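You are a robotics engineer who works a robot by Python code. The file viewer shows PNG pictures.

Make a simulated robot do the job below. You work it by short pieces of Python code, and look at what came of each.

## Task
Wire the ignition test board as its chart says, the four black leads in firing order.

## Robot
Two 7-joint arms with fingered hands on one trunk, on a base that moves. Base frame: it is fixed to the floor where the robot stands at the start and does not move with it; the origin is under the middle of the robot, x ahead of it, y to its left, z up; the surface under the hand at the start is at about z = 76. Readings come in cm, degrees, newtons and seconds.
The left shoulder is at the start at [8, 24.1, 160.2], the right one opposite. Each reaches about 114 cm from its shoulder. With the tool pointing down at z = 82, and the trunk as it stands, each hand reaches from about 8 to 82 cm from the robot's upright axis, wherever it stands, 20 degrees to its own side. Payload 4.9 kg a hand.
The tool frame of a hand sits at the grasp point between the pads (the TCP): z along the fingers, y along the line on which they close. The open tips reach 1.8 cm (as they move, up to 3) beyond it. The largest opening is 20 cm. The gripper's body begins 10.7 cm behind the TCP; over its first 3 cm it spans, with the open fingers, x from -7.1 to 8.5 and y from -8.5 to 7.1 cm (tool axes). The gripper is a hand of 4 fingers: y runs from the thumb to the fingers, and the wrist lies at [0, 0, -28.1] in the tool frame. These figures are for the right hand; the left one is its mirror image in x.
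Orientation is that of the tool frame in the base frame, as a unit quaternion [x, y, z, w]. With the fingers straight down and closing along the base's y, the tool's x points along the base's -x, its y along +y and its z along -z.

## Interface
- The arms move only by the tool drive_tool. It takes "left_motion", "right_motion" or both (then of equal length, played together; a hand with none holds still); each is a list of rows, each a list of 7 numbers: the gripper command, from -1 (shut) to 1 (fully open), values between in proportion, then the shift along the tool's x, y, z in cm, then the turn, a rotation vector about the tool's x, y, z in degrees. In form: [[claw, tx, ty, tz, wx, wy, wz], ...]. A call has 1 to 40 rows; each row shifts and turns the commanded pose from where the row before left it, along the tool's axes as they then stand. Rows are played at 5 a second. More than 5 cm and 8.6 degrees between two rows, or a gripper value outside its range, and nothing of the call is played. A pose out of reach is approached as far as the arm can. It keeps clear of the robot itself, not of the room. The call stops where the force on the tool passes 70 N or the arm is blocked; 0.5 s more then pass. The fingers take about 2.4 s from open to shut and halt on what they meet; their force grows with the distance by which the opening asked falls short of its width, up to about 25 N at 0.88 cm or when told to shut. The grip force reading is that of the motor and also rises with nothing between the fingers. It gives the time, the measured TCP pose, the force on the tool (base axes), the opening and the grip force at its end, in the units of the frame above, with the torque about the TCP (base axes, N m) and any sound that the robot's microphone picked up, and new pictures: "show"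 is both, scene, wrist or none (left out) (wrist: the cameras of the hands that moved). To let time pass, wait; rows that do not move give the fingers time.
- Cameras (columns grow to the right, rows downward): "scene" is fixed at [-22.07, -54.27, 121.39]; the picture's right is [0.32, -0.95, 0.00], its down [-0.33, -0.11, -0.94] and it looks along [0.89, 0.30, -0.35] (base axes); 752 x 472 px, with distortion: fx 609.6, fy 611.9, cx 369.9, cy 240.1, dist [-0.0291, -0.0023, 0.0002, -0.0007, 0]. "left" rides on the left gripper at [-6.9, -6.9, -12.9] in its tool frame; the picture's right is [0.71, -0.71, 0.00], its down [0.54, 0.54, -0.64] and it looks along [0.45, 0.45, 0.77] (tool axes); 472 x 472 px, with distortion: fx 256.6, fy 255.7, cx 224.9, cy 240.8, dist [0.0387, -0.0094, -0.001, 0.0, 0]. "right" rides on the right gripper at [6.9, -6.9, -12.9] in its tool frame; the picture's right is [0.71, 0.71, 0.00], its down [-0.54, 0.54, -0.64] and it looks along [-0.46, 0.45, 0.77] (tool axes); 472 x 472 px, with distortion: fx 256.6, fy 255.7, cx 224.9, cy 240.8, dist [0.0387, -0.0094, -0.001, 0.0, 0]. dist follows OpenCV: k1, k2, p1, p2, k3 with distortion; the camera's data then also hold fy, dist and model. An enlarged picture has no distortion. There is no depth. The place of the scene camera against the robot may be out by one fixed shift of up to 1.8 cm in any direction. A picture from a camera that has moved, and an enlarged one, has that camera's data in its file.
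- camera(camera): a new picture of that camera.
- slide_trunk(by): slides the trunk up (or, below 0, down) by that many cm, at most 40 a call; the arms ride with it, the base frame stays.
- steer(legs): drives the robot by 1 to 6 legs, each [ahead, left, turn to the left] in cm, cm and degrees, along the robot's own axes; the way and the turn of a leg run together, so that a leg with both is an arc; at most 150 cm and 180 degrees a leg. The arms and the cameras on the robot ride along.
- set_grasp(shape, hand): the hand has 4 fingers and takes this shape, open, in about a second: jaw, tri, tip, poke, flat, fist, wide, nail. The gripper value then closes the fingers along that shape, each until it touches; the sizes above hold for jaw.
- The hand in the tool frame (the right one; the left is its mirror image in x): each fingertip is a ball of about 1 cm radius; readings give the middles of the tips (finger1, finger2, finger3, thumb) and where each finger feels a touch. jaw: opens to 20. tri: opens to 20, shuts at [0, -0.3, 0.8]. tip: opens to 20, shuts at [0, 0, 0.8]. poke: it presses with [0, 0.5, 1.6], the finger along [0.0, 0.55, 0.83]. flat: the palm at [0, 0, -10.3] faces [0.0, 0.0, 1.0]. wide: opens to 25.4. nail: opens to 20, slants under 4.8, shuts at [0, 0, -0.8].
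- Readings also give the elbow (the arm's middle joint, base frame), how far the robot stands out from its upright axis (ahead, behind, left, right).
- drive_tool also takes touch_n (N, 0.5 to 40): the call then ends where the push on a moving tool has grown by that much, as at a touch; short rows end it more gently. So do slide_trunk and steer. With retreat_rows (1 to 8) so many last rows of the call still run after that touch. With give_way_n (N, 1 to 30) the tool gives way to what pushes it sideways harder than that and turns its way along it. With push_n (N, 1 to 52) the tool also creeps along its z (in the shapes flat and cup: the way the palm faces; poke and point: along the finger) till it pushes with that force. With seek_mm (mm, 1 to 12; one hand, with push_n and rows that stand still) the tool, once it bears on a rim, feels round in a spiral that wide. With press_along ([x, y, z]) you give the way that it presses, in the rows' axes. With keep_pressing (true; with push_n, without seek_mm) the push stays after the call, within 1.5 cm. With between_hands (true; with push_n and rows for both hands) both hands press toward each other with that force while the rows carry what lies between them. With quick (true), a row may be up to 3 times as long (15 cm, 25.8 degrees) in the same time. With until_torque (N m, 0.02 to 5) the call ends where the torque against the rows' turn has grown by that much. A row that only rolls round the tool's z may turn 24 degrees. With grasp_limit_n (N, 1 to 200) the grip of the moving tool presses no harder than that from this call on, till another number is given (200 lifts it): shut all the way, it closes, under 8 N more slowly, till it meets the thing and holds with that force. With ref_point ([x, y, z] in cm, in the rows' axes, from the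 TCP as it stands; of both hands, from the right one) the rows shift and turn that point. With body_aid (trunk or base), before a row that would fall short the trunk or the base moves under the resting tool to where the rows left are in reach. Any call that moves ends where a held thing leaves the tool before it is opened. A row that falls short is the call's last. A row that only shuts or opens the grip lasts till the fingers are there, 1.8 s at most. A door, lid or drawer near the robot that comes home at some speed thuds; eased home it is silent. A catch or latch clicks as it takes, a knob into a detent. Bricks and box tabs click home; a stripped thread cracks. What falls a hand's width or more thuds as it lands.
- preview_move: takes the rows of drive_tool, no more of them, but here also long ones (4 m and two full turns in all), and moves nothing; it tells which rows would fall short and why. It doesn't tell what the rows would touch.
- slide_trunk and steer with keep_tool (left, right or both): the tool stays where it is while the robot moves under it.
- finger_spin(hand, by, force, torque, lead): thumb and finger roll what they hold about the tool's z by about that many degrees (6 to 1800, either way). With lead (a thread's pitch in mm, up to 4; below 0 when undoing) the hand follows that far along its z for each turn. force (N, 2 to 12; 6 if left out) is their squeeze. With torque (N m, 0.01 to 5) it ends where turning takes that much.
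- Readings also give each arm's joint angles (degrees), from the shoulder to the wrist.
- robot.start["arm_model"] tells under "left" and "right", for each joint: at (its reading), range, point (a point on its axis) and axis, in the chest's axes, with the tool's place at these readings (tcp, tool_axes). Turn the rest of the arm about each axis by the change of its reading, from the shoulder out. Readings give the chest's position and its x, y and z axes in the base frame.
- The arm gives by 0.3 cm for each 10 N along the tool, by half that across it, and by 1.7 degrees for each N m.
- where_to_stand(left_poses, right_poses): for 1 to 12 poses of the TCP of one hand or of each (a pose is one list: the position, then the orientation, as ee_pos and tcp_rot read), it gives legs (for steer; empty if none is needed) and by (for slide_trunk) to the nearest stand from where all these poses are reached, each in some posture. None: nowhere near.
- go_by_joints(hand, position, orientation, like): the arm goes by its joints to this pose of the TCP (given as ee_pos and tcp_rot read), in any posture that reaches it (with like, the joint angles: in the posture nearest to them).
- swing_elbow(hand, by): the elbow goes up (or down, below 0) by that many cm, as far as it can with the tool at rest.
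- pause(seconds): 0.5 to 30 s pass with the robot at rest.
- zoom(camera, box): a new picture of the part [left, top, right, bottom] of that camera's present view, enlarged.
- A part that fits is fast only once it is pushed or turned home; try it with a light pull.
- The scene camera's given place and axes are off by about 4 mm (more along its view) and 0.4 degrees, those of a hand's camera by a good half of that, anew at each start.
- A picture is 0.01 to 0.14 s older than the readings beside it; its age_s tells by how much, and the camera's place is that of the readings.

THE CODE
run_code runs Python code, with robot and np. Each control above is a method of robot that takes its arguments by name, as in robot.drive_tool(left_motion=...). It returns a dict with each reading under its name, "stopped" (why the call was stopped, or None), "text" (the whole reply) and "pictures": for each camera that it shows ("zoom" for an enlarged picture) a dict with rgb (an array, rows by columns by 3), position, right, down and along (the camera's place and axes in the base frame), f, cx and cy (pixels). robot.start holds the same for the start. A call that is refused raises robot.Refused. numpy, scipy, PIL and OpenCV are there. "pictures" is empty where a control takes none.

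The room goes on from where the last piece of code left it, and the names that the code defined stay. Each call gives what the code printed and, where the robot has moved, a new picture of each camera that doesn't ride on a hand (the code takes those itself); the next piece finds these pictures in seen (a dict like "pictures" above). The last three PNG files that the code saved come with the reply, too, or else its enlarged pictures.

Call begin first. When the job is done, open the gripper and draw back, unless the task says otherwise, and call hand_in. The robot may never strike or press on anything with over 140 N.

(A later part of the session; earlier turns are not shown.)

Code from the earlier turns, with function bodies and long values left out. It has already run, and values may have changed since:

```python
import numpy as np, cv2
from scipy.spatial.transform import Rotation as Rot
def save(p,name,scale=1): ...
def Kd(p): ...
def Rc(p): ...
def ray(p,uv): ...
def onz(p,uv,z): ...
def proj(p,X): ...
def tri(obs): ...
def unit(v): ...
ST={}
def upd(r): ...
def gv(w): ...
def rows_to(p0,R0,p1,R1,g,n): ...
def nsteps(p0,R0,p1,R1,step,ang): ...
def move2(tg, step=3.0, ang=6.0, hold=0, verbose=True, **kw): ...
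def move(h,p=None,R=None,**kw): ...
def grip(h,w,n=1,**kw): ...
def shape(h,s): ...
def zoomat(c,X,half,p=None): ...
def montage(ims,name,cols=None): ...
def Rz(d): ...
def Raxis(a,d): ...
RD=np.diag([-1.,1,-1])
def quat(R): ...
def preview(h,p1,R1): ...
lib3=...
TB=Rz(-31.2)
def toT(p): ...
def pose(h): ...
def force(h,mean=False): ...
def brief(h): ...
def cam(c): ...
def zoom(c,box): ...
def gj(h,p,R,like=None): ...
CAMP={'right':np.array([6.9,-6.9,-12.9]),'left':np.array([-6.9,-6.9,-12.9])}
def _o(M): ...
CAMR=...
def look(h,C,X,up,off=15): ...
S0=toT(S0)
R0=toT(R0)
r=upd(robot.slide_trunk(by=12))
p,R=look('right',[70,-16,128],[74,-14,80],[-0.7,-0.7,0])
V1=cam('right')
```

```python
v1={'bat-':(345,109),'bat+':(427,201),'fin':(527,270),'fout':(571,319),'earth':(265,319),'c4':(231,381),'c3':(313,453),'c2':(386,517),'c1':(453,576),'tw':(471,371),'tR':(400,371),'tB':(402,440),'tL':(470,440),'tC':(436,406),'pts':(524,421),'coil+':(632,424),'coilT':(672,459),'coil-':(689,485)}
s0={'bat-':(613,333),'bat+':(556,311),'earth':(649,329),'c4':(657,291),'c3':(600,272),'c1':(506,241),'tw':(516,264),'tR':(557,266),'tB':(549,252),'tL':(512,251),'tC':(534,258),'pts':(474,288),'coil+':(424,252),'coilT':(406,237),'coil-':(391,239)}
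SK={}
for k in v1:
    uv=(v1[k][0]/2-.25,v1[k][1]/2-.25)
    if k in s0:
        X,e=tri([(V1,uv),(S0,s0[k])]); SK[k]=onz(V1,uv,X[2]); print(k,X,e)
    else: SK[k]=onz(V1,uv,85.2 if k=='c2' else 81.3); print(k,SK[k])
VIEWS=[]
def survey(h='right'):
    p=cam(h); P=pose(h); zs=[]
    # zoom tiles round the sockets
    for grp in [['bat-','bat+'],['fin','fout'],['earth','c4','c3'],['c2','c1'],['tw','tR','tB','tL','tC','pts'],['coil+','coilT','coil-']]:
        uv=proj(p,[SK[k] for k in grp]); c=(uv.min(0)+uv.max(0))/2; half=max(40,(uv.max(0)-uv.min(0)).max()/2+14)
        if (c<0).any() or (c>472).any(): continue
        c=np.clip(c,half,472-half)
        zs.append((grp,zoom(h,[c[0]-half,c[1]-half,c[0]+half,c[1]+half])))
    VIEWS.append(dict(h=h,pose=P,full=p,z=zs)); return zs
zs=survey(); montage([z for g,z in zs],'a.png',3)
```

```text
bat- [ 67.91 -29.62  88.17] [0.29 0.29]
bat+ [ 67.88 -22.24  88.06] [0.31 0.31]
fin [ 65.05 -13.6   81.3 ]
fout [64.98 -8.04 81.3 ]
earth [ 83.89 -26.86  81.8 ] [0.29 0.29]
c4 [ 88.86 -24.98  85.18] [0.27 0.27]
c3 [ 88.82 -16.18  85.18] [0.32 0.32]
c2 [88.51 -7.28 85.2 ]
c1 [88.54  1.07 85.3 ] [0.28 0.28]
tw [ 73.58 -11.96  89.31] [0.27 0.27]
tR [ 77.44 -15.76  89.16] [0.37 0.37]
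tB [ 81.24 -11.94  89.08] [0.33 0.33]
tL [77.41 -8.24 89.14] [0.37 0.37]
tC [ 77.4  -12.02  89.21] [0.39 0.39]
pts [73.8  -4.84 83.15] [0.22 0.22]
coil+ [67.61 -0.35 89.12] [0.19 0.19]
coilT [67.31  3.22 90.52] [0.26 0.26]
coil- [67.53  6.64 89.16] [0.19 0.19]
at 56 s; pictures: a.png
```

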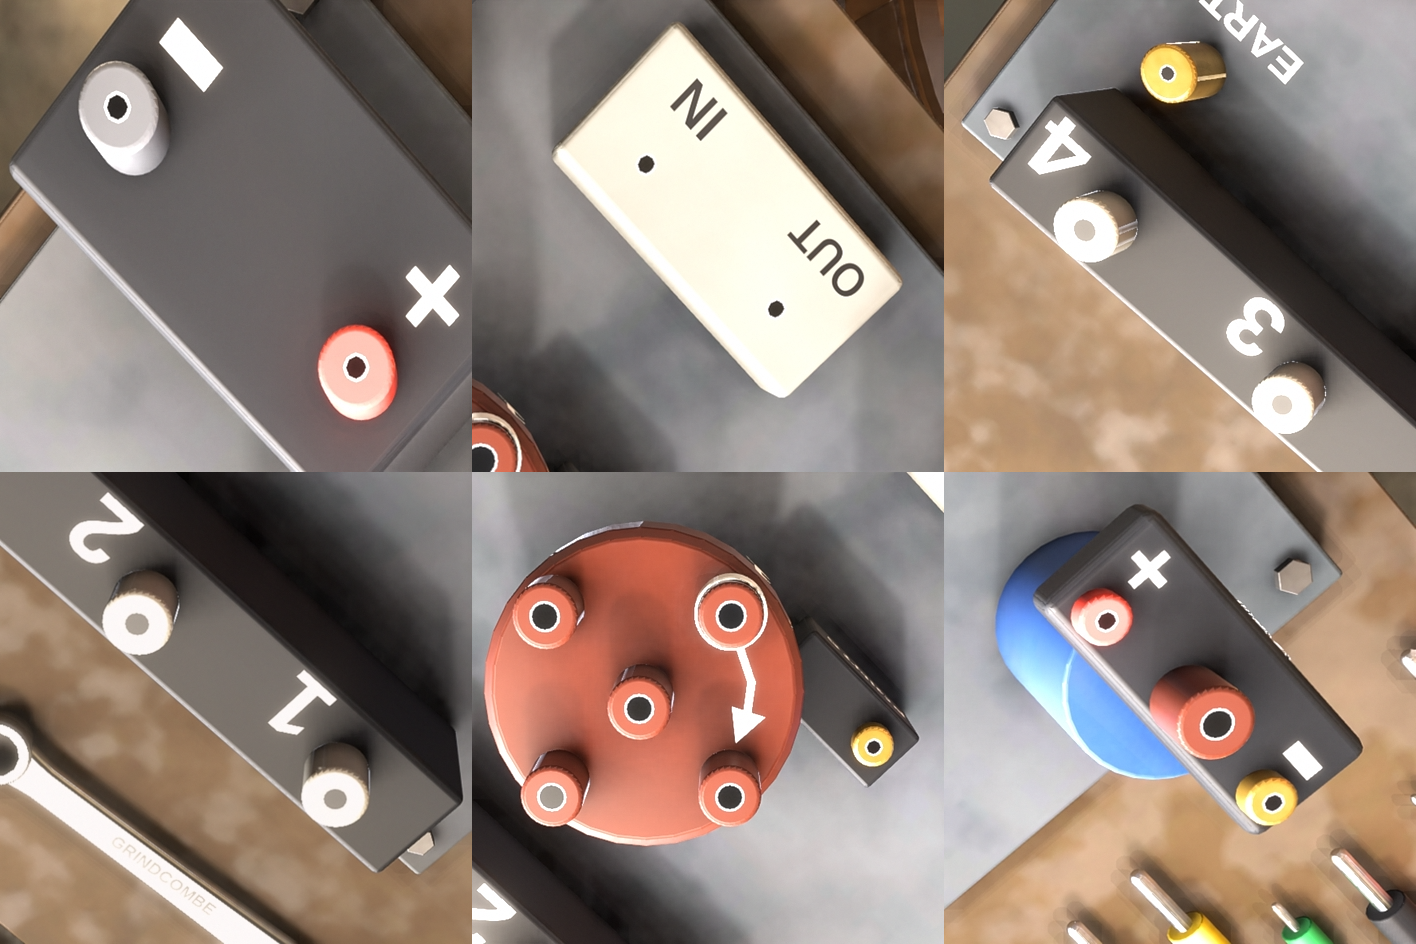

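```python
X=[76,-12,85]
for C,up in [([60,-30,122],[-0.7,-0.7,0]),([62,-12,123],[-1,0,0]),([78,-32,122],[0,-1,0]),([84,-18,124],[0.7,-0.7,0]),([64,2,124],[-0.7,0.7,0])]:
    p,R=look('right',C,X,up)
    r=preview('right',p,R); print(p,r['text'][:300])
```

```text
[ 67.78 -21.59 110.59] every row is in reach
right fingertips at the last pose, as now bent (base frame): [[37.4, -47.8, 109.0], [52.4, -44.3, 111.2], [56.1, -59.4, 110.5], [41.1, -62.9, 108.3]]
[ 70.64 -11.99 109.33] every row is in reach
right fingertips at the last pose, as now bent (base frame): [[51.5, -36.2, 109.2], [64.7, -44.3, 107.9], [56.6, -57.6, 107.8], [43.4, -49.5, 109.1]]
[ 77.32 -21.51 109.71] every row is in reach
right fingertips at the last pose, as now bent (base frame): [[44.2, -61.1, 108.8], [52.3, -47.8, 109.8], [65.5, -55.9, 108.9], [57.4, -69.1, 108.0]]
[ 78.55 -13.31 109.51] every row is in reach
right fingertips at the last pose, as now bent (base frame): [[54.5, -61.6, 110.4], [50.8, -46.8, 107.5], [65.9, -43.1, 107.0], [69.6, -57.9, 109.9]]
[ 70.61  -5.25 111.14] every row is in reach
right fingertips at the last pose, as now bent (base frame): [[63.3, -31.8, 110.1], [66.9, -46.9, 110.1], [51.8, -50.6, 110.6], [48.2, -35.5, 110.6]]
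at 56 s; pictures: scene
```

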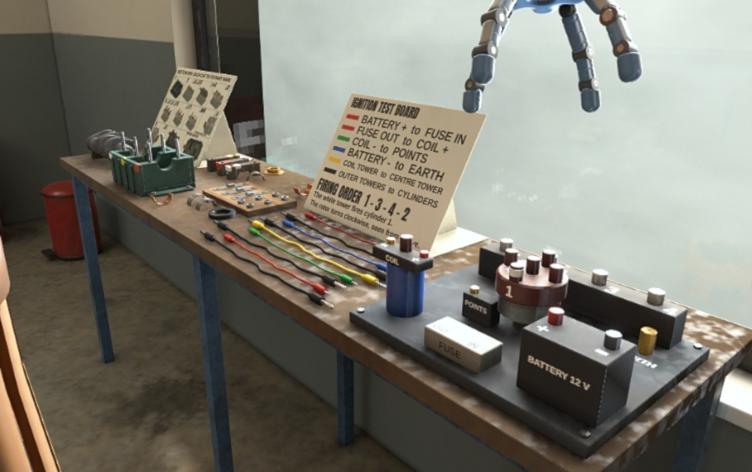

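```python
X=[76,-12,85]
for C,up in [([84,-18,121],[0.7,-0.7,0]),([78,-34,118],[0,-1,0]),([58,-30,118],[-0.7,-0.7,0]),([56,-12,118],[-1,0,0]),([62,4,119],[-0.7,0.7,0])]:
    p,R=look('right',C,X,up)
    move('right',p,R,hold=3); survey()
montage([v['full'] for v in VIEWS],'a.png',3)
```

```text
right p=[ 78.22 -13.26 106.59] F=[ 0.72 -0.61 -0.3 ] w=19.96 gf=0.1 q=[42.4, 69.3, -121.0, 96.2, 54.4, -69.6, -110.2] err=0.17cm 0.3deg
right p=[ 77.23 -22.43 106.81] F=[-0.64  0.67  0.7 ] w=19.96 gf=0.0 q=[60.6, 63.5, -112.5, 90.0, 71.2, -67.4, -98.0] err=0.11cm 0.4deg
right p=[ 66.87 -21.17 107.33] F=[ 0.66 -0.89  0.5 ] w=19.96 gf=0.1 q=[85.7, 55.0, -122.7, 114.3, 44.1, -67.2, -46.6] err=0.28cm 0.7deg
right p=[ 67.09 -12.23 106.26] F=[1.15 0.81 0.5 ] w=19.96 gf=0.0 q=[80.6, 34.2, -115.5, 112.4, 26.5, -90.9, -2.5] err=0.25cm 0.4deg
right p=[ 69.63  -4.23 107.58] F=[ 0.65 -0.31 -0.7 ] w=19.96 gf=0.1 q=[60.1, 13.9, -90.6, 105.6, 6.6, -105.7, 32.5] err=0.21cm 0.1deg
at 70 s; pictures: scene, a.png
```

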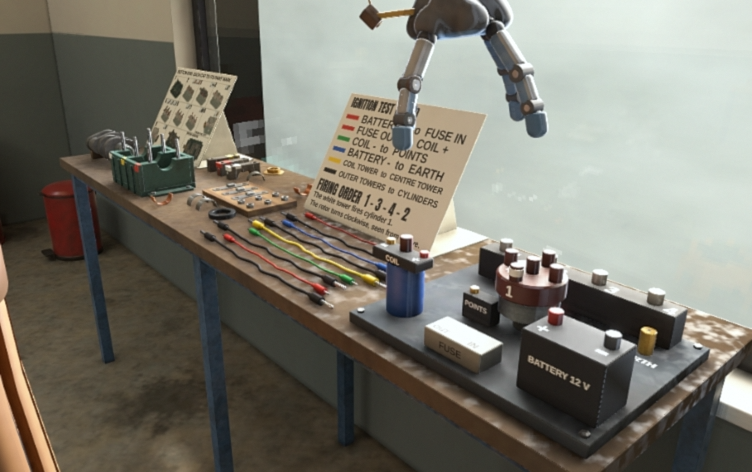

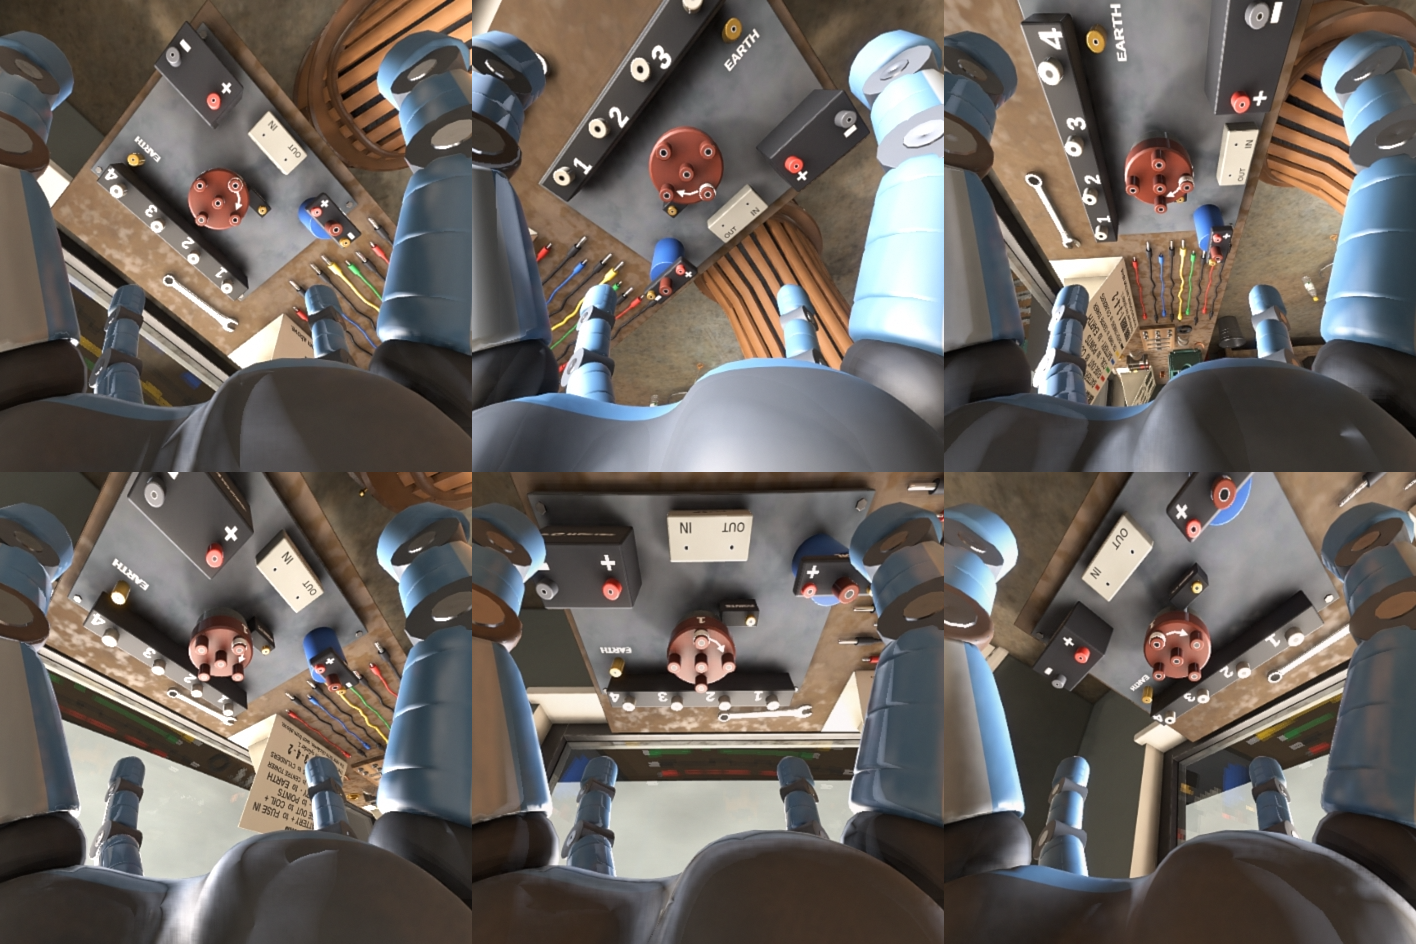

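```python
def rect(p,X,half=1.5,res=0.02,e1=(0,-1,0),e2=(-1,0,0)):
    n=int(2*half/res)+1; g=np.linspace(-half,half,n); U,V=np.meshgrid(g,g)
    P=np.array(X,float)+U.reshape(-1,1)*np.array(e1)+V.reshape(-1,1)*np.array(e2)
    K,d=Kd(p); c=(P-p['position'])@Rc(p); x=c[:,0]/c[:,2]; y=c[:,1]/c[:,2]; r2=x*x+y*y
    f=1+d[0]*r2+d[1]*r2**2+d[4]*r2**3
    xd=x*f+2*d[2]*x*y+d[3]*(r2+2*x*x); yd=y*f+d[2]*(r2+2*y*y)+2*d[3]*x*y
    u=(K[0,0]*xd+K[0,2]).reshape(n,n).astype(np.float32); v=(K[1,1]*yd+K[1,2]).reshape(n,n).astype(np.float32)
    return cv2.remap(p['rgb'],u,v,cv2.INTER_CUBIC),P.reshape(n,n,3)
BIG={'c1','c2','c3','c4','tw','tR','tB','tL','tC','coilT'}
def findhole(p,k,X,search=0.8):
    im,P=rect(p,X); g=im.astype(np.float32).min(2)
    n=41;yy,xx=np.mgrid[:n,:n]-20; rr=np.hypot(xx,yy)*0.02
    best=None
    for rh in ([0.28,0.30,0.32] if k in BIG else [0.17,0.19,0.21]):
        a=(rr<rh-0.02).astype(np.float32); b=((rr>rh+0.01)&(rr<rh+0.07)).astype(np.float32)
        s=cv2.filter2D(g,-1,b/b.sum()-a/a.sum())
        # penalise uneven ring
        m=cv2.filter2D(g,-1,b/b.sum()); sd=np.sqrt(np.maximum(0,cv2.filter2D(g*g,-1,b/b.sum())-m*m)); s=s-0.5*sd
        c=g.shape[0]//2; Y,Xx=np.mgrid[:g.shape[0],:g.shape[1]]; s[np.hypot(Y-c,Xx-c)*0.02>search]=-999
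        i,j=np.unravel_index(s.argmax(),s.shape)
        if best is None or s[i,j]>best[0]: best=(s[i,j],i,j,rh)
    s,i,j,rh=best; im=im.copy(); cv2.drawMarker(im,(int(j),int(i)),(0,255,0),cv2.MARKER_CROSS,9,1)
    cv2.putText(im,f'{k} {s:.0f} {rh}',(2,12),0,0.42,(0,255,255),1)
    return s,proj(p,P[i,j]),im
OBS=[];tiles=[]
keys=list(SK)
for vi,v in enumerate(VIEWS):
    row={k:np.zeros((151,151,3),np.uint8) for k in keys}
    for grp,z in v['z']:
        for k in grp:
            s,uv,im=findhole(z,k,SK[k]); row[k]=im; OBS.append((vi,k,z,uv,s))
    tiles.append([row[k] for k in keys])
montage([t for r in tiles for t in r[:9]],'a.png',9); montage([t for r in tiles for t in r[9:]],'b.png',9)
```

```text
at 70 s; pictures: a.png, b.png
```

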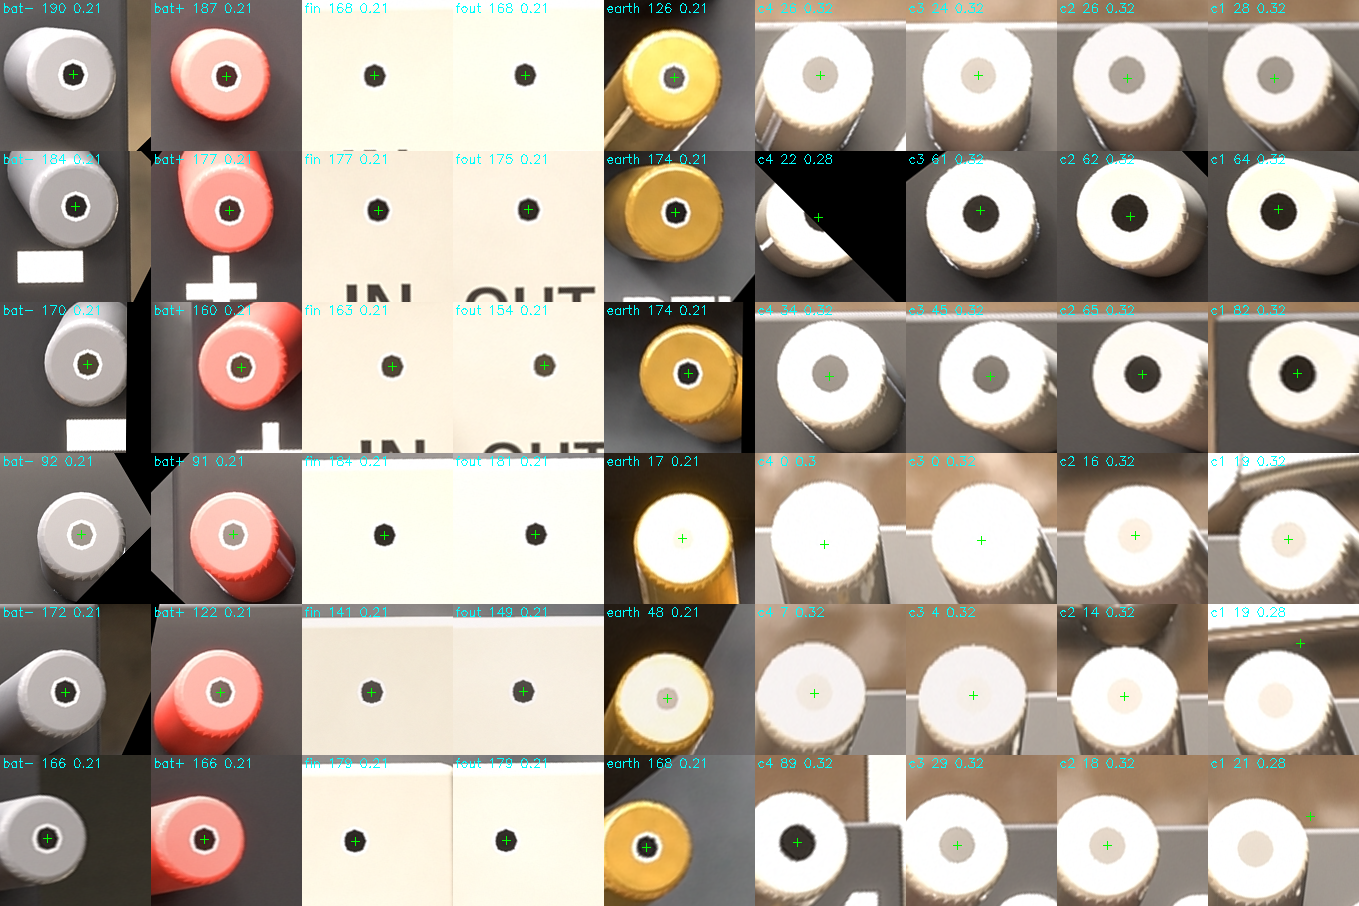

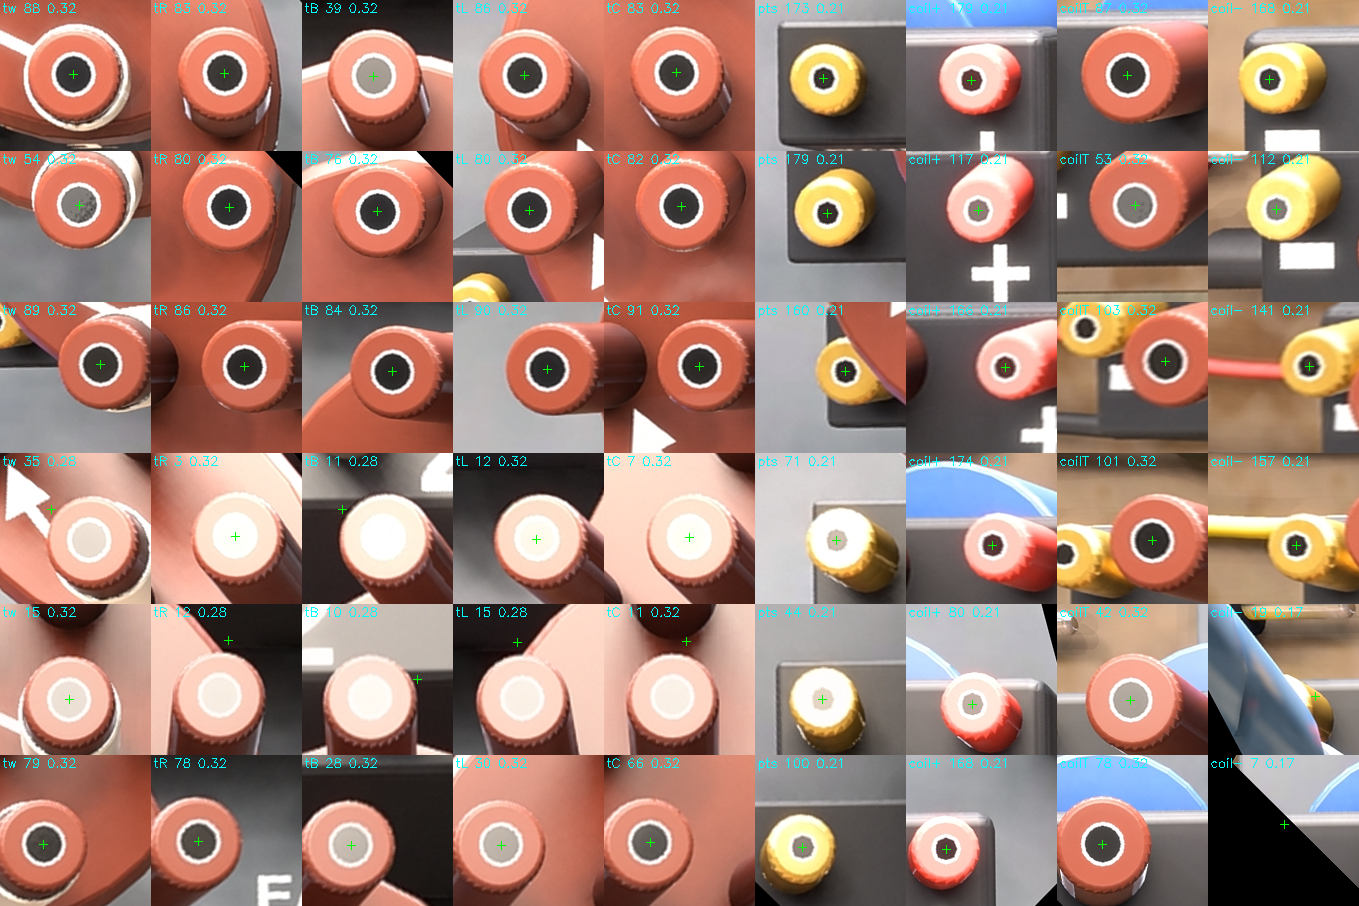

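```python
from scipy.optimize import least_squares
def findhole(p,k,X,search=0.8):
    im,P=rect(p,X); g=im.astype(np.float32).min(2)
    n=51;yy,xx=np.mgrid[:n,:n]-25; rr=np.hypot(xx,yy)*0.02
    rh=0.36 if k in BIG else 0.215
    a=(rr<rh-0.01).astype(np.float32); b=((rr>rh+0.01)&(rr<rh+0.07)).astype(np.float32)
    m=cv2.filter2D(g,-1,b/b.sum()); s=m-cv2.filter2D(g,-1,a/a.sum())
    sd=np.sqrt(np.maximum(0,cv2.filter2D(g*g,-1,b/b.sum())-m*m)); s=s-0.7*sd
    c=g.shape[0]//2; Y,Xx=np.mgrid[:g.shape[0],:g.shape[1]]; s[np.hypot(Y-c,Xx-c)*0.02>search]=-999
    i,j=np.unravel_index(s.argmax(),s.shape); im=im.copy(); cv2.drawMarker(im,(int(j),int(i)),(0,255,0),cv2.MARKER_CROSS,9,1)
    return s[i,j],proj(p,P[i,j]),im
OBS=[]
for vi,v in enumerate(VIEWS):
    for grp,z in v['z']:
        for k in grp:
            s,uv,im=findhole(z,k,SK[k])
            if s>12 and not (vi==1 and k=='c4') and not (vi>=4 and k=='coil-'): OBS.append((vi,k,z,uv,s))
def corr(p,c):
    q=dict(p); M=Rc(p); q['position']=np.array(p['position'])+M@c[:3]; M=M@Rot.from_rotvec(np.radians(c[3:6])).as_matrix()
    q['right'],q['down'],q['along']=M.T; return q
def res(x):
    c=x[:6]; Xs=dict(zip(keys,x[6:].reshape(-1,3))); out=[]
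    for vi,k,z,uv,s in OBS:
        o,v=ray(corr(z,c),uv); d=Xs[k]-o; out+=list(d-v*(d@v))
    return np.r_[out,c[:3]*0.02/0.25,c[3:]*0.02/0.25]
x0=np.r_[np.zeros(6),np.array([SK[k] for k in keys]).ravel()]
so=least_squares(res,x0,loss='soft_l1',f_scale=0.04)
print(so.x[:6]); rr=np.linalg.norm(so.fun[:-6].reshape(-1,3),axis=1); print(np.median(rr),np.sort(rr)[-8:])
for vi in range(len(VIEWS)): print(vi,np.round(np.mean([so.fun[3*i:3*i+3] for i,o in enumerate(OBS) if o[0]==vi],0),3).tolist())
for k,X in zip(keys,so.x[6:].reshape(-1,3)): print(k,X)
```

```text
[-0.01  0.02  0.62  0.05  0.03  0.08]
0.027982438521906967 [0.08 0.08 0.08 0.08 0.09 0.09 0.09 0.09]
0 [-0.005, -0.013, -0.007]
1 [0.01, 0.02, 0.001]
2 [-0.002, 0.011, 0.015]
3 [-0.045, -0.032, -0.045]
4 [-0.003, 0.02, 0.002]
5 [0.027, -0.013, 0.015]
bat- [ 67.93 -29.13  87.71]
bat+ [ 67.86 -21.81  87.69]
fin [ 65.2  -13.43  80.91]
fout [65.15 -7.88 80.92]
earth [ 83.75 -26.32  81.35]
c4 [ 88.69 -24.35  84.86]
c3 [ 88.6  -15.72  84.83]
c2 [88.51 -7.1  84.86]
c1 [88.45  1.54 84.83]
tw [ 73.59 -11.56  88.65]
tR [ 77.38 -15.28  88.62]
tB [ 81.12 -11.47  88.6 ]
tL [77.31 -7.75 88.6 ]
tC [ 77.35 -11.51  88.61]
pts [73.73 -4.42 82.68]
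coil+ [67.54  0.17 88.44]
coilT [67.3   3.75 89.82]
coil- [67.49  7.29 88.47]
at 70 s; pictures: none, as the robot has not moved
```

```python
CAL={'right':so.x[:6].copy(),'left':np.zeros(6),'scene':np.zeros(6)}
SK={k:X.copy() for k,X in zip(keys,so.x[6:].reshape(-1,3))}
def cam(c): return corr(toT(robot.camera(camera=c)['pictures'][c]),CAL[c])
def zoom(c,box): return corr(toT(robot.zoom(camera=c,box=[int(round(b)) for b in box])['pictures']['zoom']),CAL[c])
move('right',[66,-38,114],RD)
RDL=Rz(180)@RD
gj('left',[68,38,120],Rz(-45)@RDL,like=[50,55,-100,100,50,-90,-60])
print(TB.T@ST['left_elbow'],TB.T@ST['right_elbow'])
```

```text
right p=[ 65.95 -37.99 113.95] F=[ 0.7  -0.39  0.4 ] w=19.96 gf=0.1 q=[91.5, 58.6, -109.4, 111.6, 53.6, -85.7, -62.6] err=0.07cm 0.2deg
left p=[ 68.04  38.06 120.09] F=[-0.12  0.39 -0.6 ] w=19.95 gf=0.1 q=[72.7, 62.2, -107.6, 120.2, 57.4, -90.0, -83.5] None
[ 39.04  68.27 150.46] [ 27.33 -53.41 148.05]
at 85 s; pictures: scene
```

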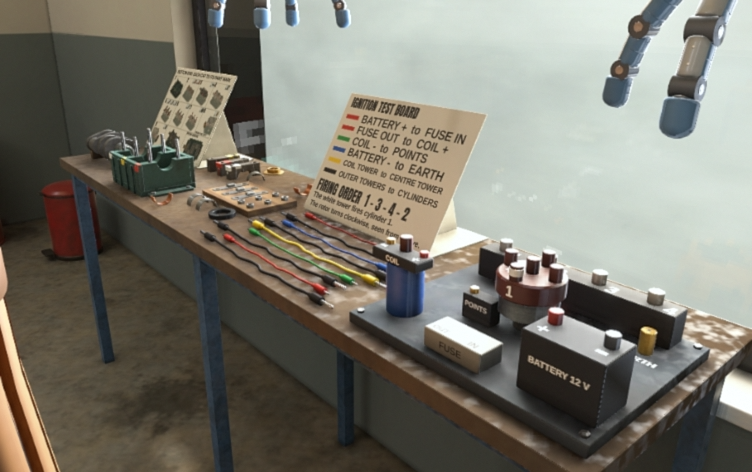

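```python
move('right',[60,-52,114],RD)
LV=[]
for C,X,up in [([68,35,124],[70,35,77],[0,1,0]),([66,18,112],[70,15,77],[0,1,0]),([72,14,118],[75,-6,85],[0,1,0]),([60,4,118],[74,-8,85],[-0.7,0.7,0]),([76,-6,121],[75,-10,85],[0.5,0.8,0])]:
    p,R=look('left',C,X,up)
    r=preview('left',p,R); print(p,r['text'][:60])
    if not r['text'].startswith('every'): continue
    move('left',p,R,hold=3)
    if X[2]>80: survey('left'); LV.append(VIEWS[-1]['full'])
    else:
        LV.append(cam('left'))
        if C[1]<20: LZ=zoom('left',[120,80,330,290])
montage(LV,'a.png',3); save(LZ,'b.png',2)
```

```text
right p=[ 60.11 -52.02 113.74] F=[0.2  0.82 0.4 ] w=19.96 gf=0.1 q=[102.8, 64.1, -109.8, 105.2, 59.3, -79.5, -79.6] err=0.29cm 0.2deg
[ 68.67  31.63 108.19] every row is in reach
left fingertips at the last pose, as n
left p=[ 68.59  31.7  108.11] F=[0.32 0.43 0.2 ] w=19.95 gf=0.1 q=[47.7, 54.7, -116.7, 104.6, 37.1, -101.0, -64.9] err=0.14cm 0.6deg
[67.76 13.3  96.62] every row is in reach
left fingertips at the last pose, as n
left p=[67.89 13.41 96.65] F=[-0.36 -0.57  0.  ] w=19.95 gf=0.1 q=[24.2, 41.4, -107.8, 83.3, 29.7, -91.2, -57.5] err=0.18cm 0.3deg
[ 73.07   2.94 106.25] every row is in reach
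left fingertips at the last pose, as n
left p=[ 73.02   2.59 106.32] F=[-0.27 -0.52 -0.1 ] w=19.95 gf=0.1 q=[28.5, 42.8, -97.1, 93.2, 39.5, -79.7, -66.4] err=0.36cm 0.4deg
[ 67.89  -3.15 105.83] every row is in reach
left fingertips at the last pose, as n
left p=[ 67.98  -3.   105.89] F=[ 1.06  0.18 -0.2 ] w=19.95 gf=0.0 q=[17.9, 32.0, -85.0, 91.8, 28.1, -91.1, -22.1] err=0.19cm 0.3deg
[ 73.78 -10.58 105.65] every row is in reach
left fingertips at the last pose, as n
left p=[ 73.83 -10.58 105.66] F=[0.43 0.26 0.6 ] w=19.95 gf=0.0 q=[-12.1, 54.5, -92.0, 64.5, 44.4, -87.2, -82.7] err=0.05cm 0.5deg
at 99 s; pictures: scene, a.png, b.png
```

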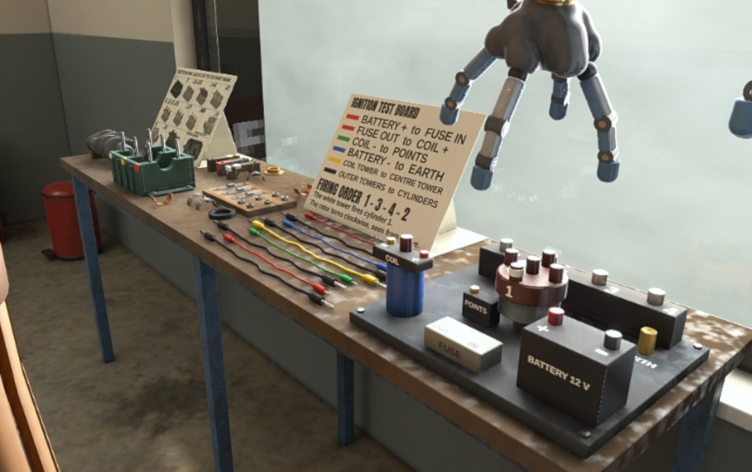

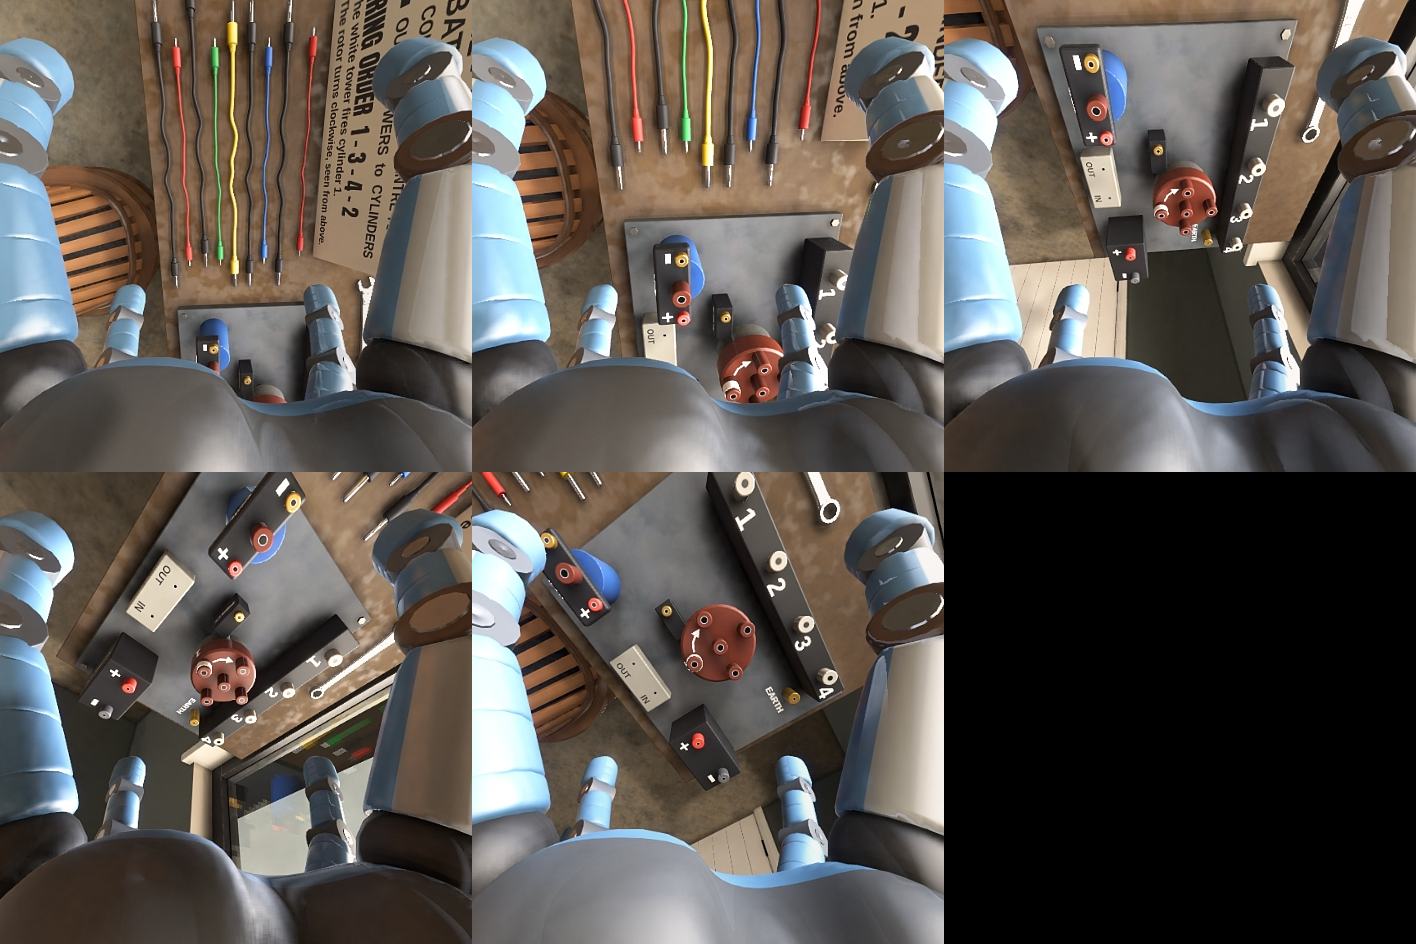

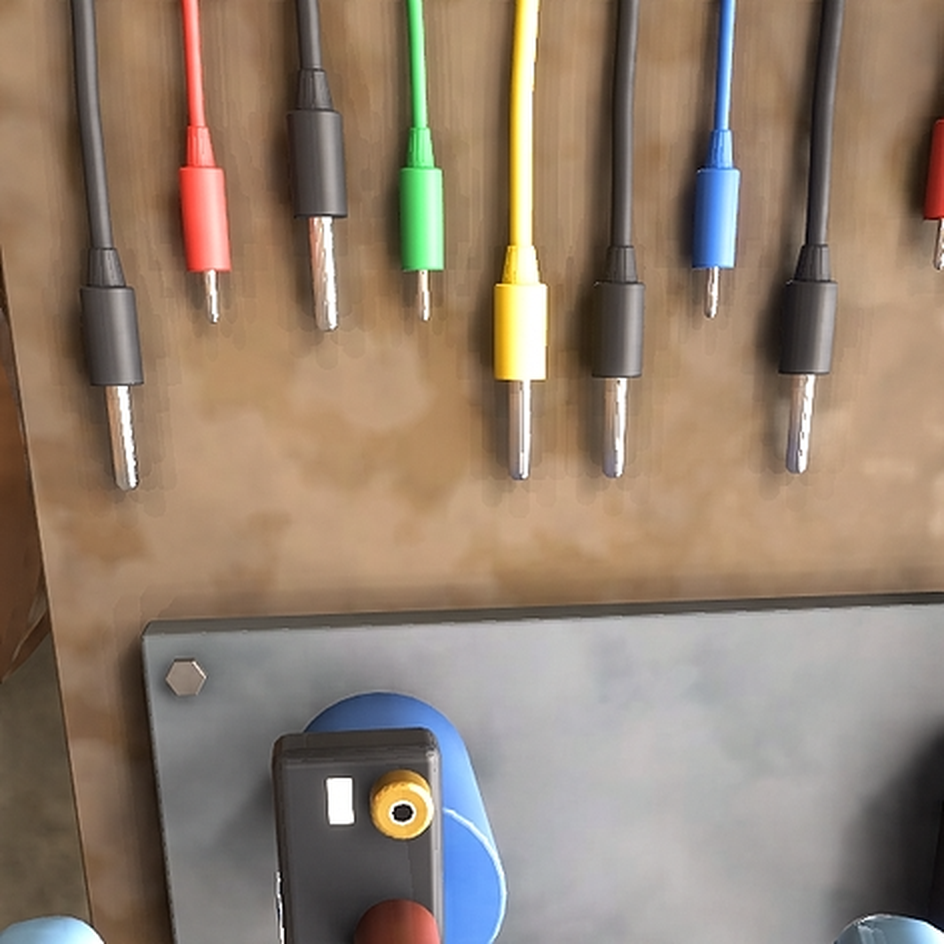

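```python
OL=[]
for vi,v in enumerate(VIEWS):
    if v['h']!='left': continue
    for grp,z in v['z']:
        for k in grp:
            s,uv,im=findhole(z,k,SK[k],1.0)
            if s>25: OL.append((vi,k,z,uv,s))
def resL(c):
    out=[]
    for vi,k,z,uv,s in OL:
        o,v=ray(corr(z,c),uv); d=SK[k]+c[6:9]-o; out+=list(d-v*(d@v))
    return np.r_[out,c[:3]*0.02/0.25,c[3:6]*0.02/0.25,c[6:9]*0.3]
sl=least_squares(resL,np.zeros(9),loss='soft_l1',f_scale=0.04); print(len(OL),sl.x); rr=np.linalg.norm(sl.fun[:-9].reshape(-1,3),axis=1); print(np.median(rr),np.sort(rr)[-8:])
CAL['left']=sl.x[:6].copy()
LV=[corr(p,CAL['left']) for p in LV]; LZ=corr(LZ,CAL['left'])
for n,a,b in [('blk1 tip',(177,288),(127,488)),('red1 tip',(190,265),(213,322)),('yel tip',(235,287),(520,478)),('bolt',(185,316),(186,677))]:
    print(n,*tri([(LV[0],a),(LZ,(b[0]/2-.25,b[1]/2-.25))]))
z1=zoom('scene',[370,220,560,340]); z2=zoom('scene',[520,250,700,365]); save(z1,'a.png',1.5); save(z2,'b.png',1.5)
for k in SK: print(k,proj(z1,SK[k])*1.5,proj(z2,SK[k])*1.5)
```

```text
54 [ 0.07 -0.26  0.32 -0.25 -0.02  0.11 -0.09  0.02 -0.05]
0.030698417563751464 [0.05 0.05 0.06 0.07 0.07 0.07 0.07 0.1 ]
blk1 tip [60.02 12.87 75.77] [0.07 0.07]
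red1 tip [62.79 17.55 75.31] [0.04 0.04]
yel tip [71.67 13.13 76.54] [0. 0.]
bolt [61.48  7.34 77.11] [0.09 0.09]
bat- [1399.29  679.26] [534.08 520.71]
bat+ [1064.78  544.61] [187.59 381.24]
fin [639.71 720.  ] [-252.71  562.91]
fout [454.84 628.14] [-444.21  467.76]
earth [1616.04  656.46] [758.59 497.1 ]
c4 [1662.05  427.35] [806.25 259.77]
c3 [1327.77  316.74] [460.01 145.2 ]
c2 [1035.78  218.29] [157.55  43.22]
c1 [778.53 133.34] [-108.92  -44.76]
tw [835.97 278.21] [-49.42 105.29]
tR [1068.7   286.47] [191.65 113.85]
tB [1024.8   201.62] [146.18  25.96]
tL [804.7  195.63] [-81.81  19.75]
tC [932.47 239.65] [50.54 65.35]
pts [591.  409.8] [-303.16  241.59]
coil+ [294.51 205.22] [-610.28   29.68]
coilT [189.19 116.07] [-719.37  -62.66]
coil- [100.71 126.53] [-811.02  -51.82]
at 99 s; pictures: a.png, b.png
```

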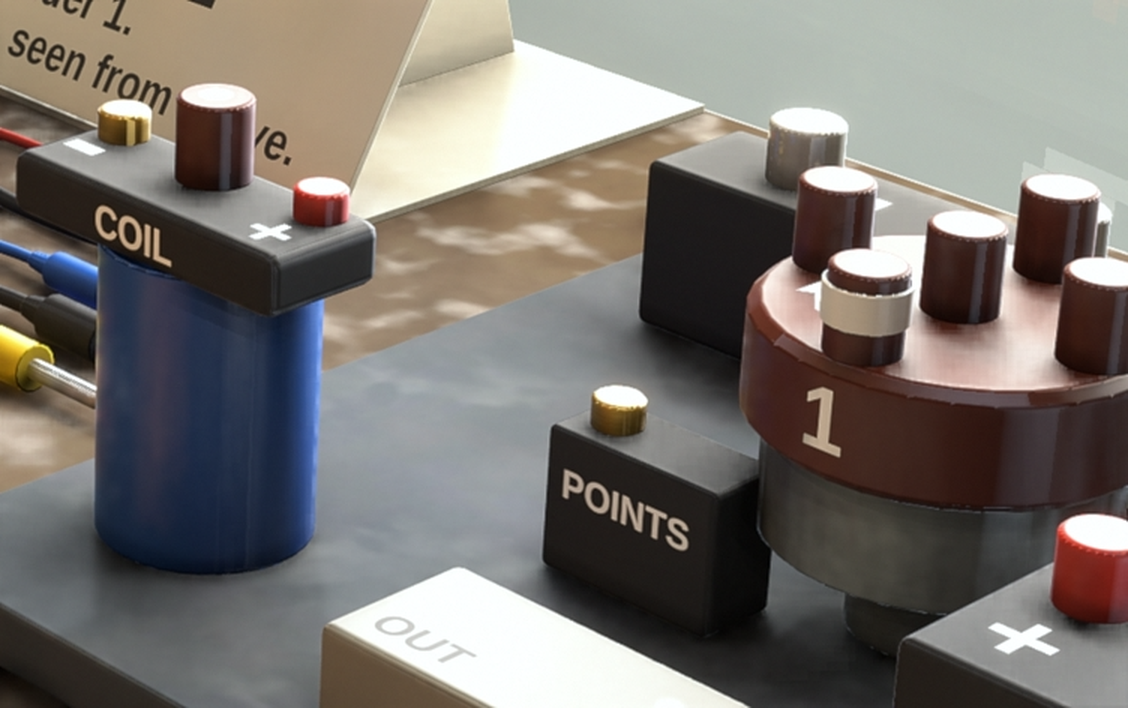

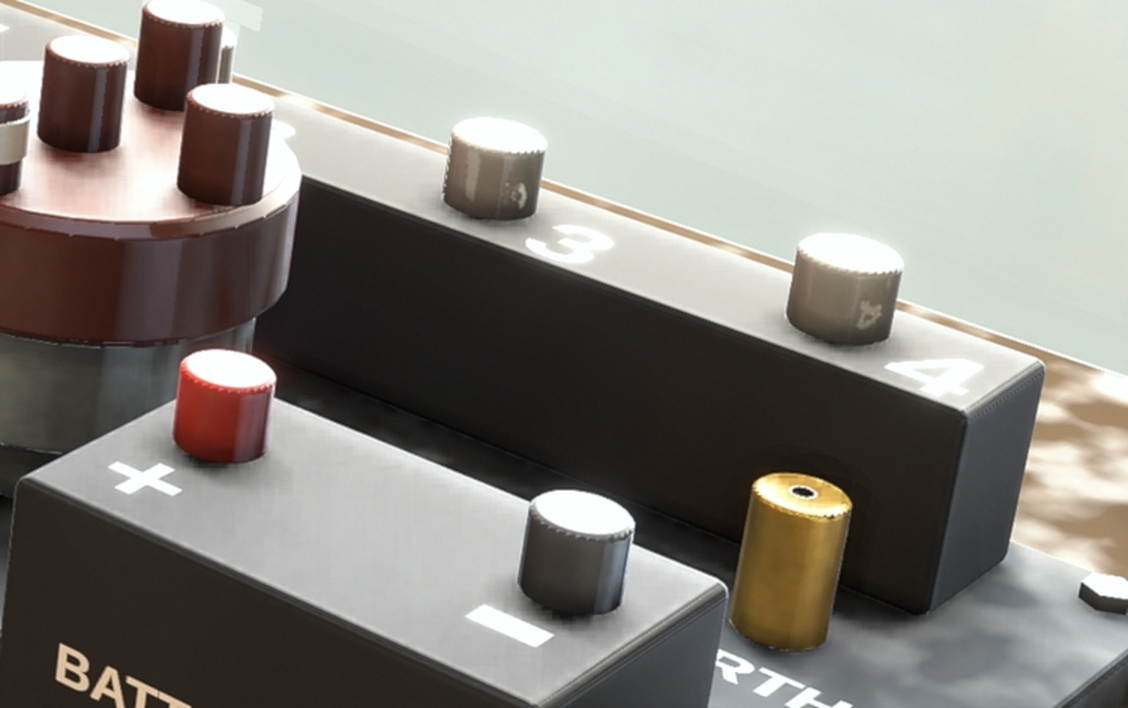

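```python
OS=[(z1,k,uv) for k,uv in {'coil-':(125,108),'coilT':(217,96),'coil+':(322,187),'pts':(620,396),'c1':(809,120),'tL':(838,179),'tw':(870,263),'tC':(967,223),'tB':(1060,187)}.items()]+[(z2,k,uv) for k,uv in {'bat+':(229,369),'bat-':(583,512),'earth':(803,492),'c4':(850,254),'c3':(499,135),'tR':(231,99),'tC':(88,50)}.items()]
def resS(c):
    out=[]
    for z,k,uv in OS:
        o,v=ray(corr(z,c),(np.array(uv)+.5)/1.5-.5); d=SK[k]-o; out+=list(d-v*(d@v))
    return np.r_[out,c[:3]*0.03/1.2,c[3:6]*0.03/0.4]
ss=least_squares(resS,np.zeros(6)); print(ss.x,np.linalg.norm(ss.fun[:-6].reshape(-1,3),axis=1))
CAL['scene']=ss.x.copy()
zs=zoom('scene',[190,190,410,330])
for n,a,b in [('blk1 tip',(485,395),(127,485)),('red1 tip',(475,349),(213,320)),('blk2 tip',(528,330),(327,327)),('green tip',(569,317),(425,318))]:
    print(n,*tri([(zs,a),(LZ,(b[0]/2-.25,b[1]/2-.25))]))
def ortho(p,z,a0,a1,l0,l1,ppc=20,grid=2):
    A=np.arange(a1,a0,-1/ppc); L=np.arange(l1,l0,-1/ppc); LL,AA=np.meshgrid(L,A)
    P=np.stack([AA,LL,np.full_like(AA,z)],-1).reshape(-1,3)
    K,d=Kd(p); c=(P-p['position'])@Rc(p); x=c[:,0]/c[:,2]; y=c[:,1]/c[:,2]; r2=x*x+y*y
    f=1+d[0]*r2+d[1]*r2**2
    u=(K[0,0]*(x*f+2*d[2]*x*y+d[3]*(r2+2*x*x))+K[0,2]).reshape(AA.shape).astype(np.float32); v=(K[1,1]*(y*f+d[2]*(r2+2*y*y)+2*d[3]*x*y)+K[1,2]).reshape(AA.shape).astype(np.float32)
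    im=cv2.remap(p['rgb'],u,v,cv2.INTER_CUBIC)
    if grid:
        ov=im.copy()
        for a in np.arange(np.ceil(a0/grid)*grid,a1,grid):
            y=int(round((a1-a)*ppc)); cv2.line(ov,(0,y),(im.shape[1],y),(0,255,255),1); cv2.putText(im,f'{a:g}',(2,y-2),0,0.4,(255,255,0),1); cv2.putText(ov,f'{a:g}',(2,y-2),0,0.4,(255,255,0),1)
        for l in np.arange(np.ceil(l0/grid)*grid,l1,grid):
            x=int(round((l1-l)*ppc)); cv2.line(ov,(x,0),(x,im.shape[0]),(0,255,255),1); cv2.putText(im,f'{l:g}',(x+2,12),0,0.4,(255,255,0),1); cv2.putText(ov,f'{l:g}',(x+2,12),0,0.4,(255,255,0),1)
        im=cv2.addWeighted(im,0.75,ov,0.25,0)
    return im
save(ortho(LV[0],76.7,55,92,6,62,22),'a.png'); save(ortho(LZ,76.7,56,84,8,26,40,1),'b.png')
```

```text
[-0.41  0.42  0.92 -0.08 -0.12 -0.38] [0.04 0.03 0.01 0.01 0.02 0.03 0.01 0.06 0.03 0.01 0.02 0.01 0.05 0.   0.02 0.02]
blk1 tip [60.26 13.04 76.86] [0.14 0.14]
red1 tip [63.   17.55 76.73] [0.13 0.13]
blk2 tip [66.15 17.37 76.89] [0.14 0.14]
green tip [68.95 17.6  76.69] [0.15 0.15]
at 99 s; pictures: a.png, b.png
```

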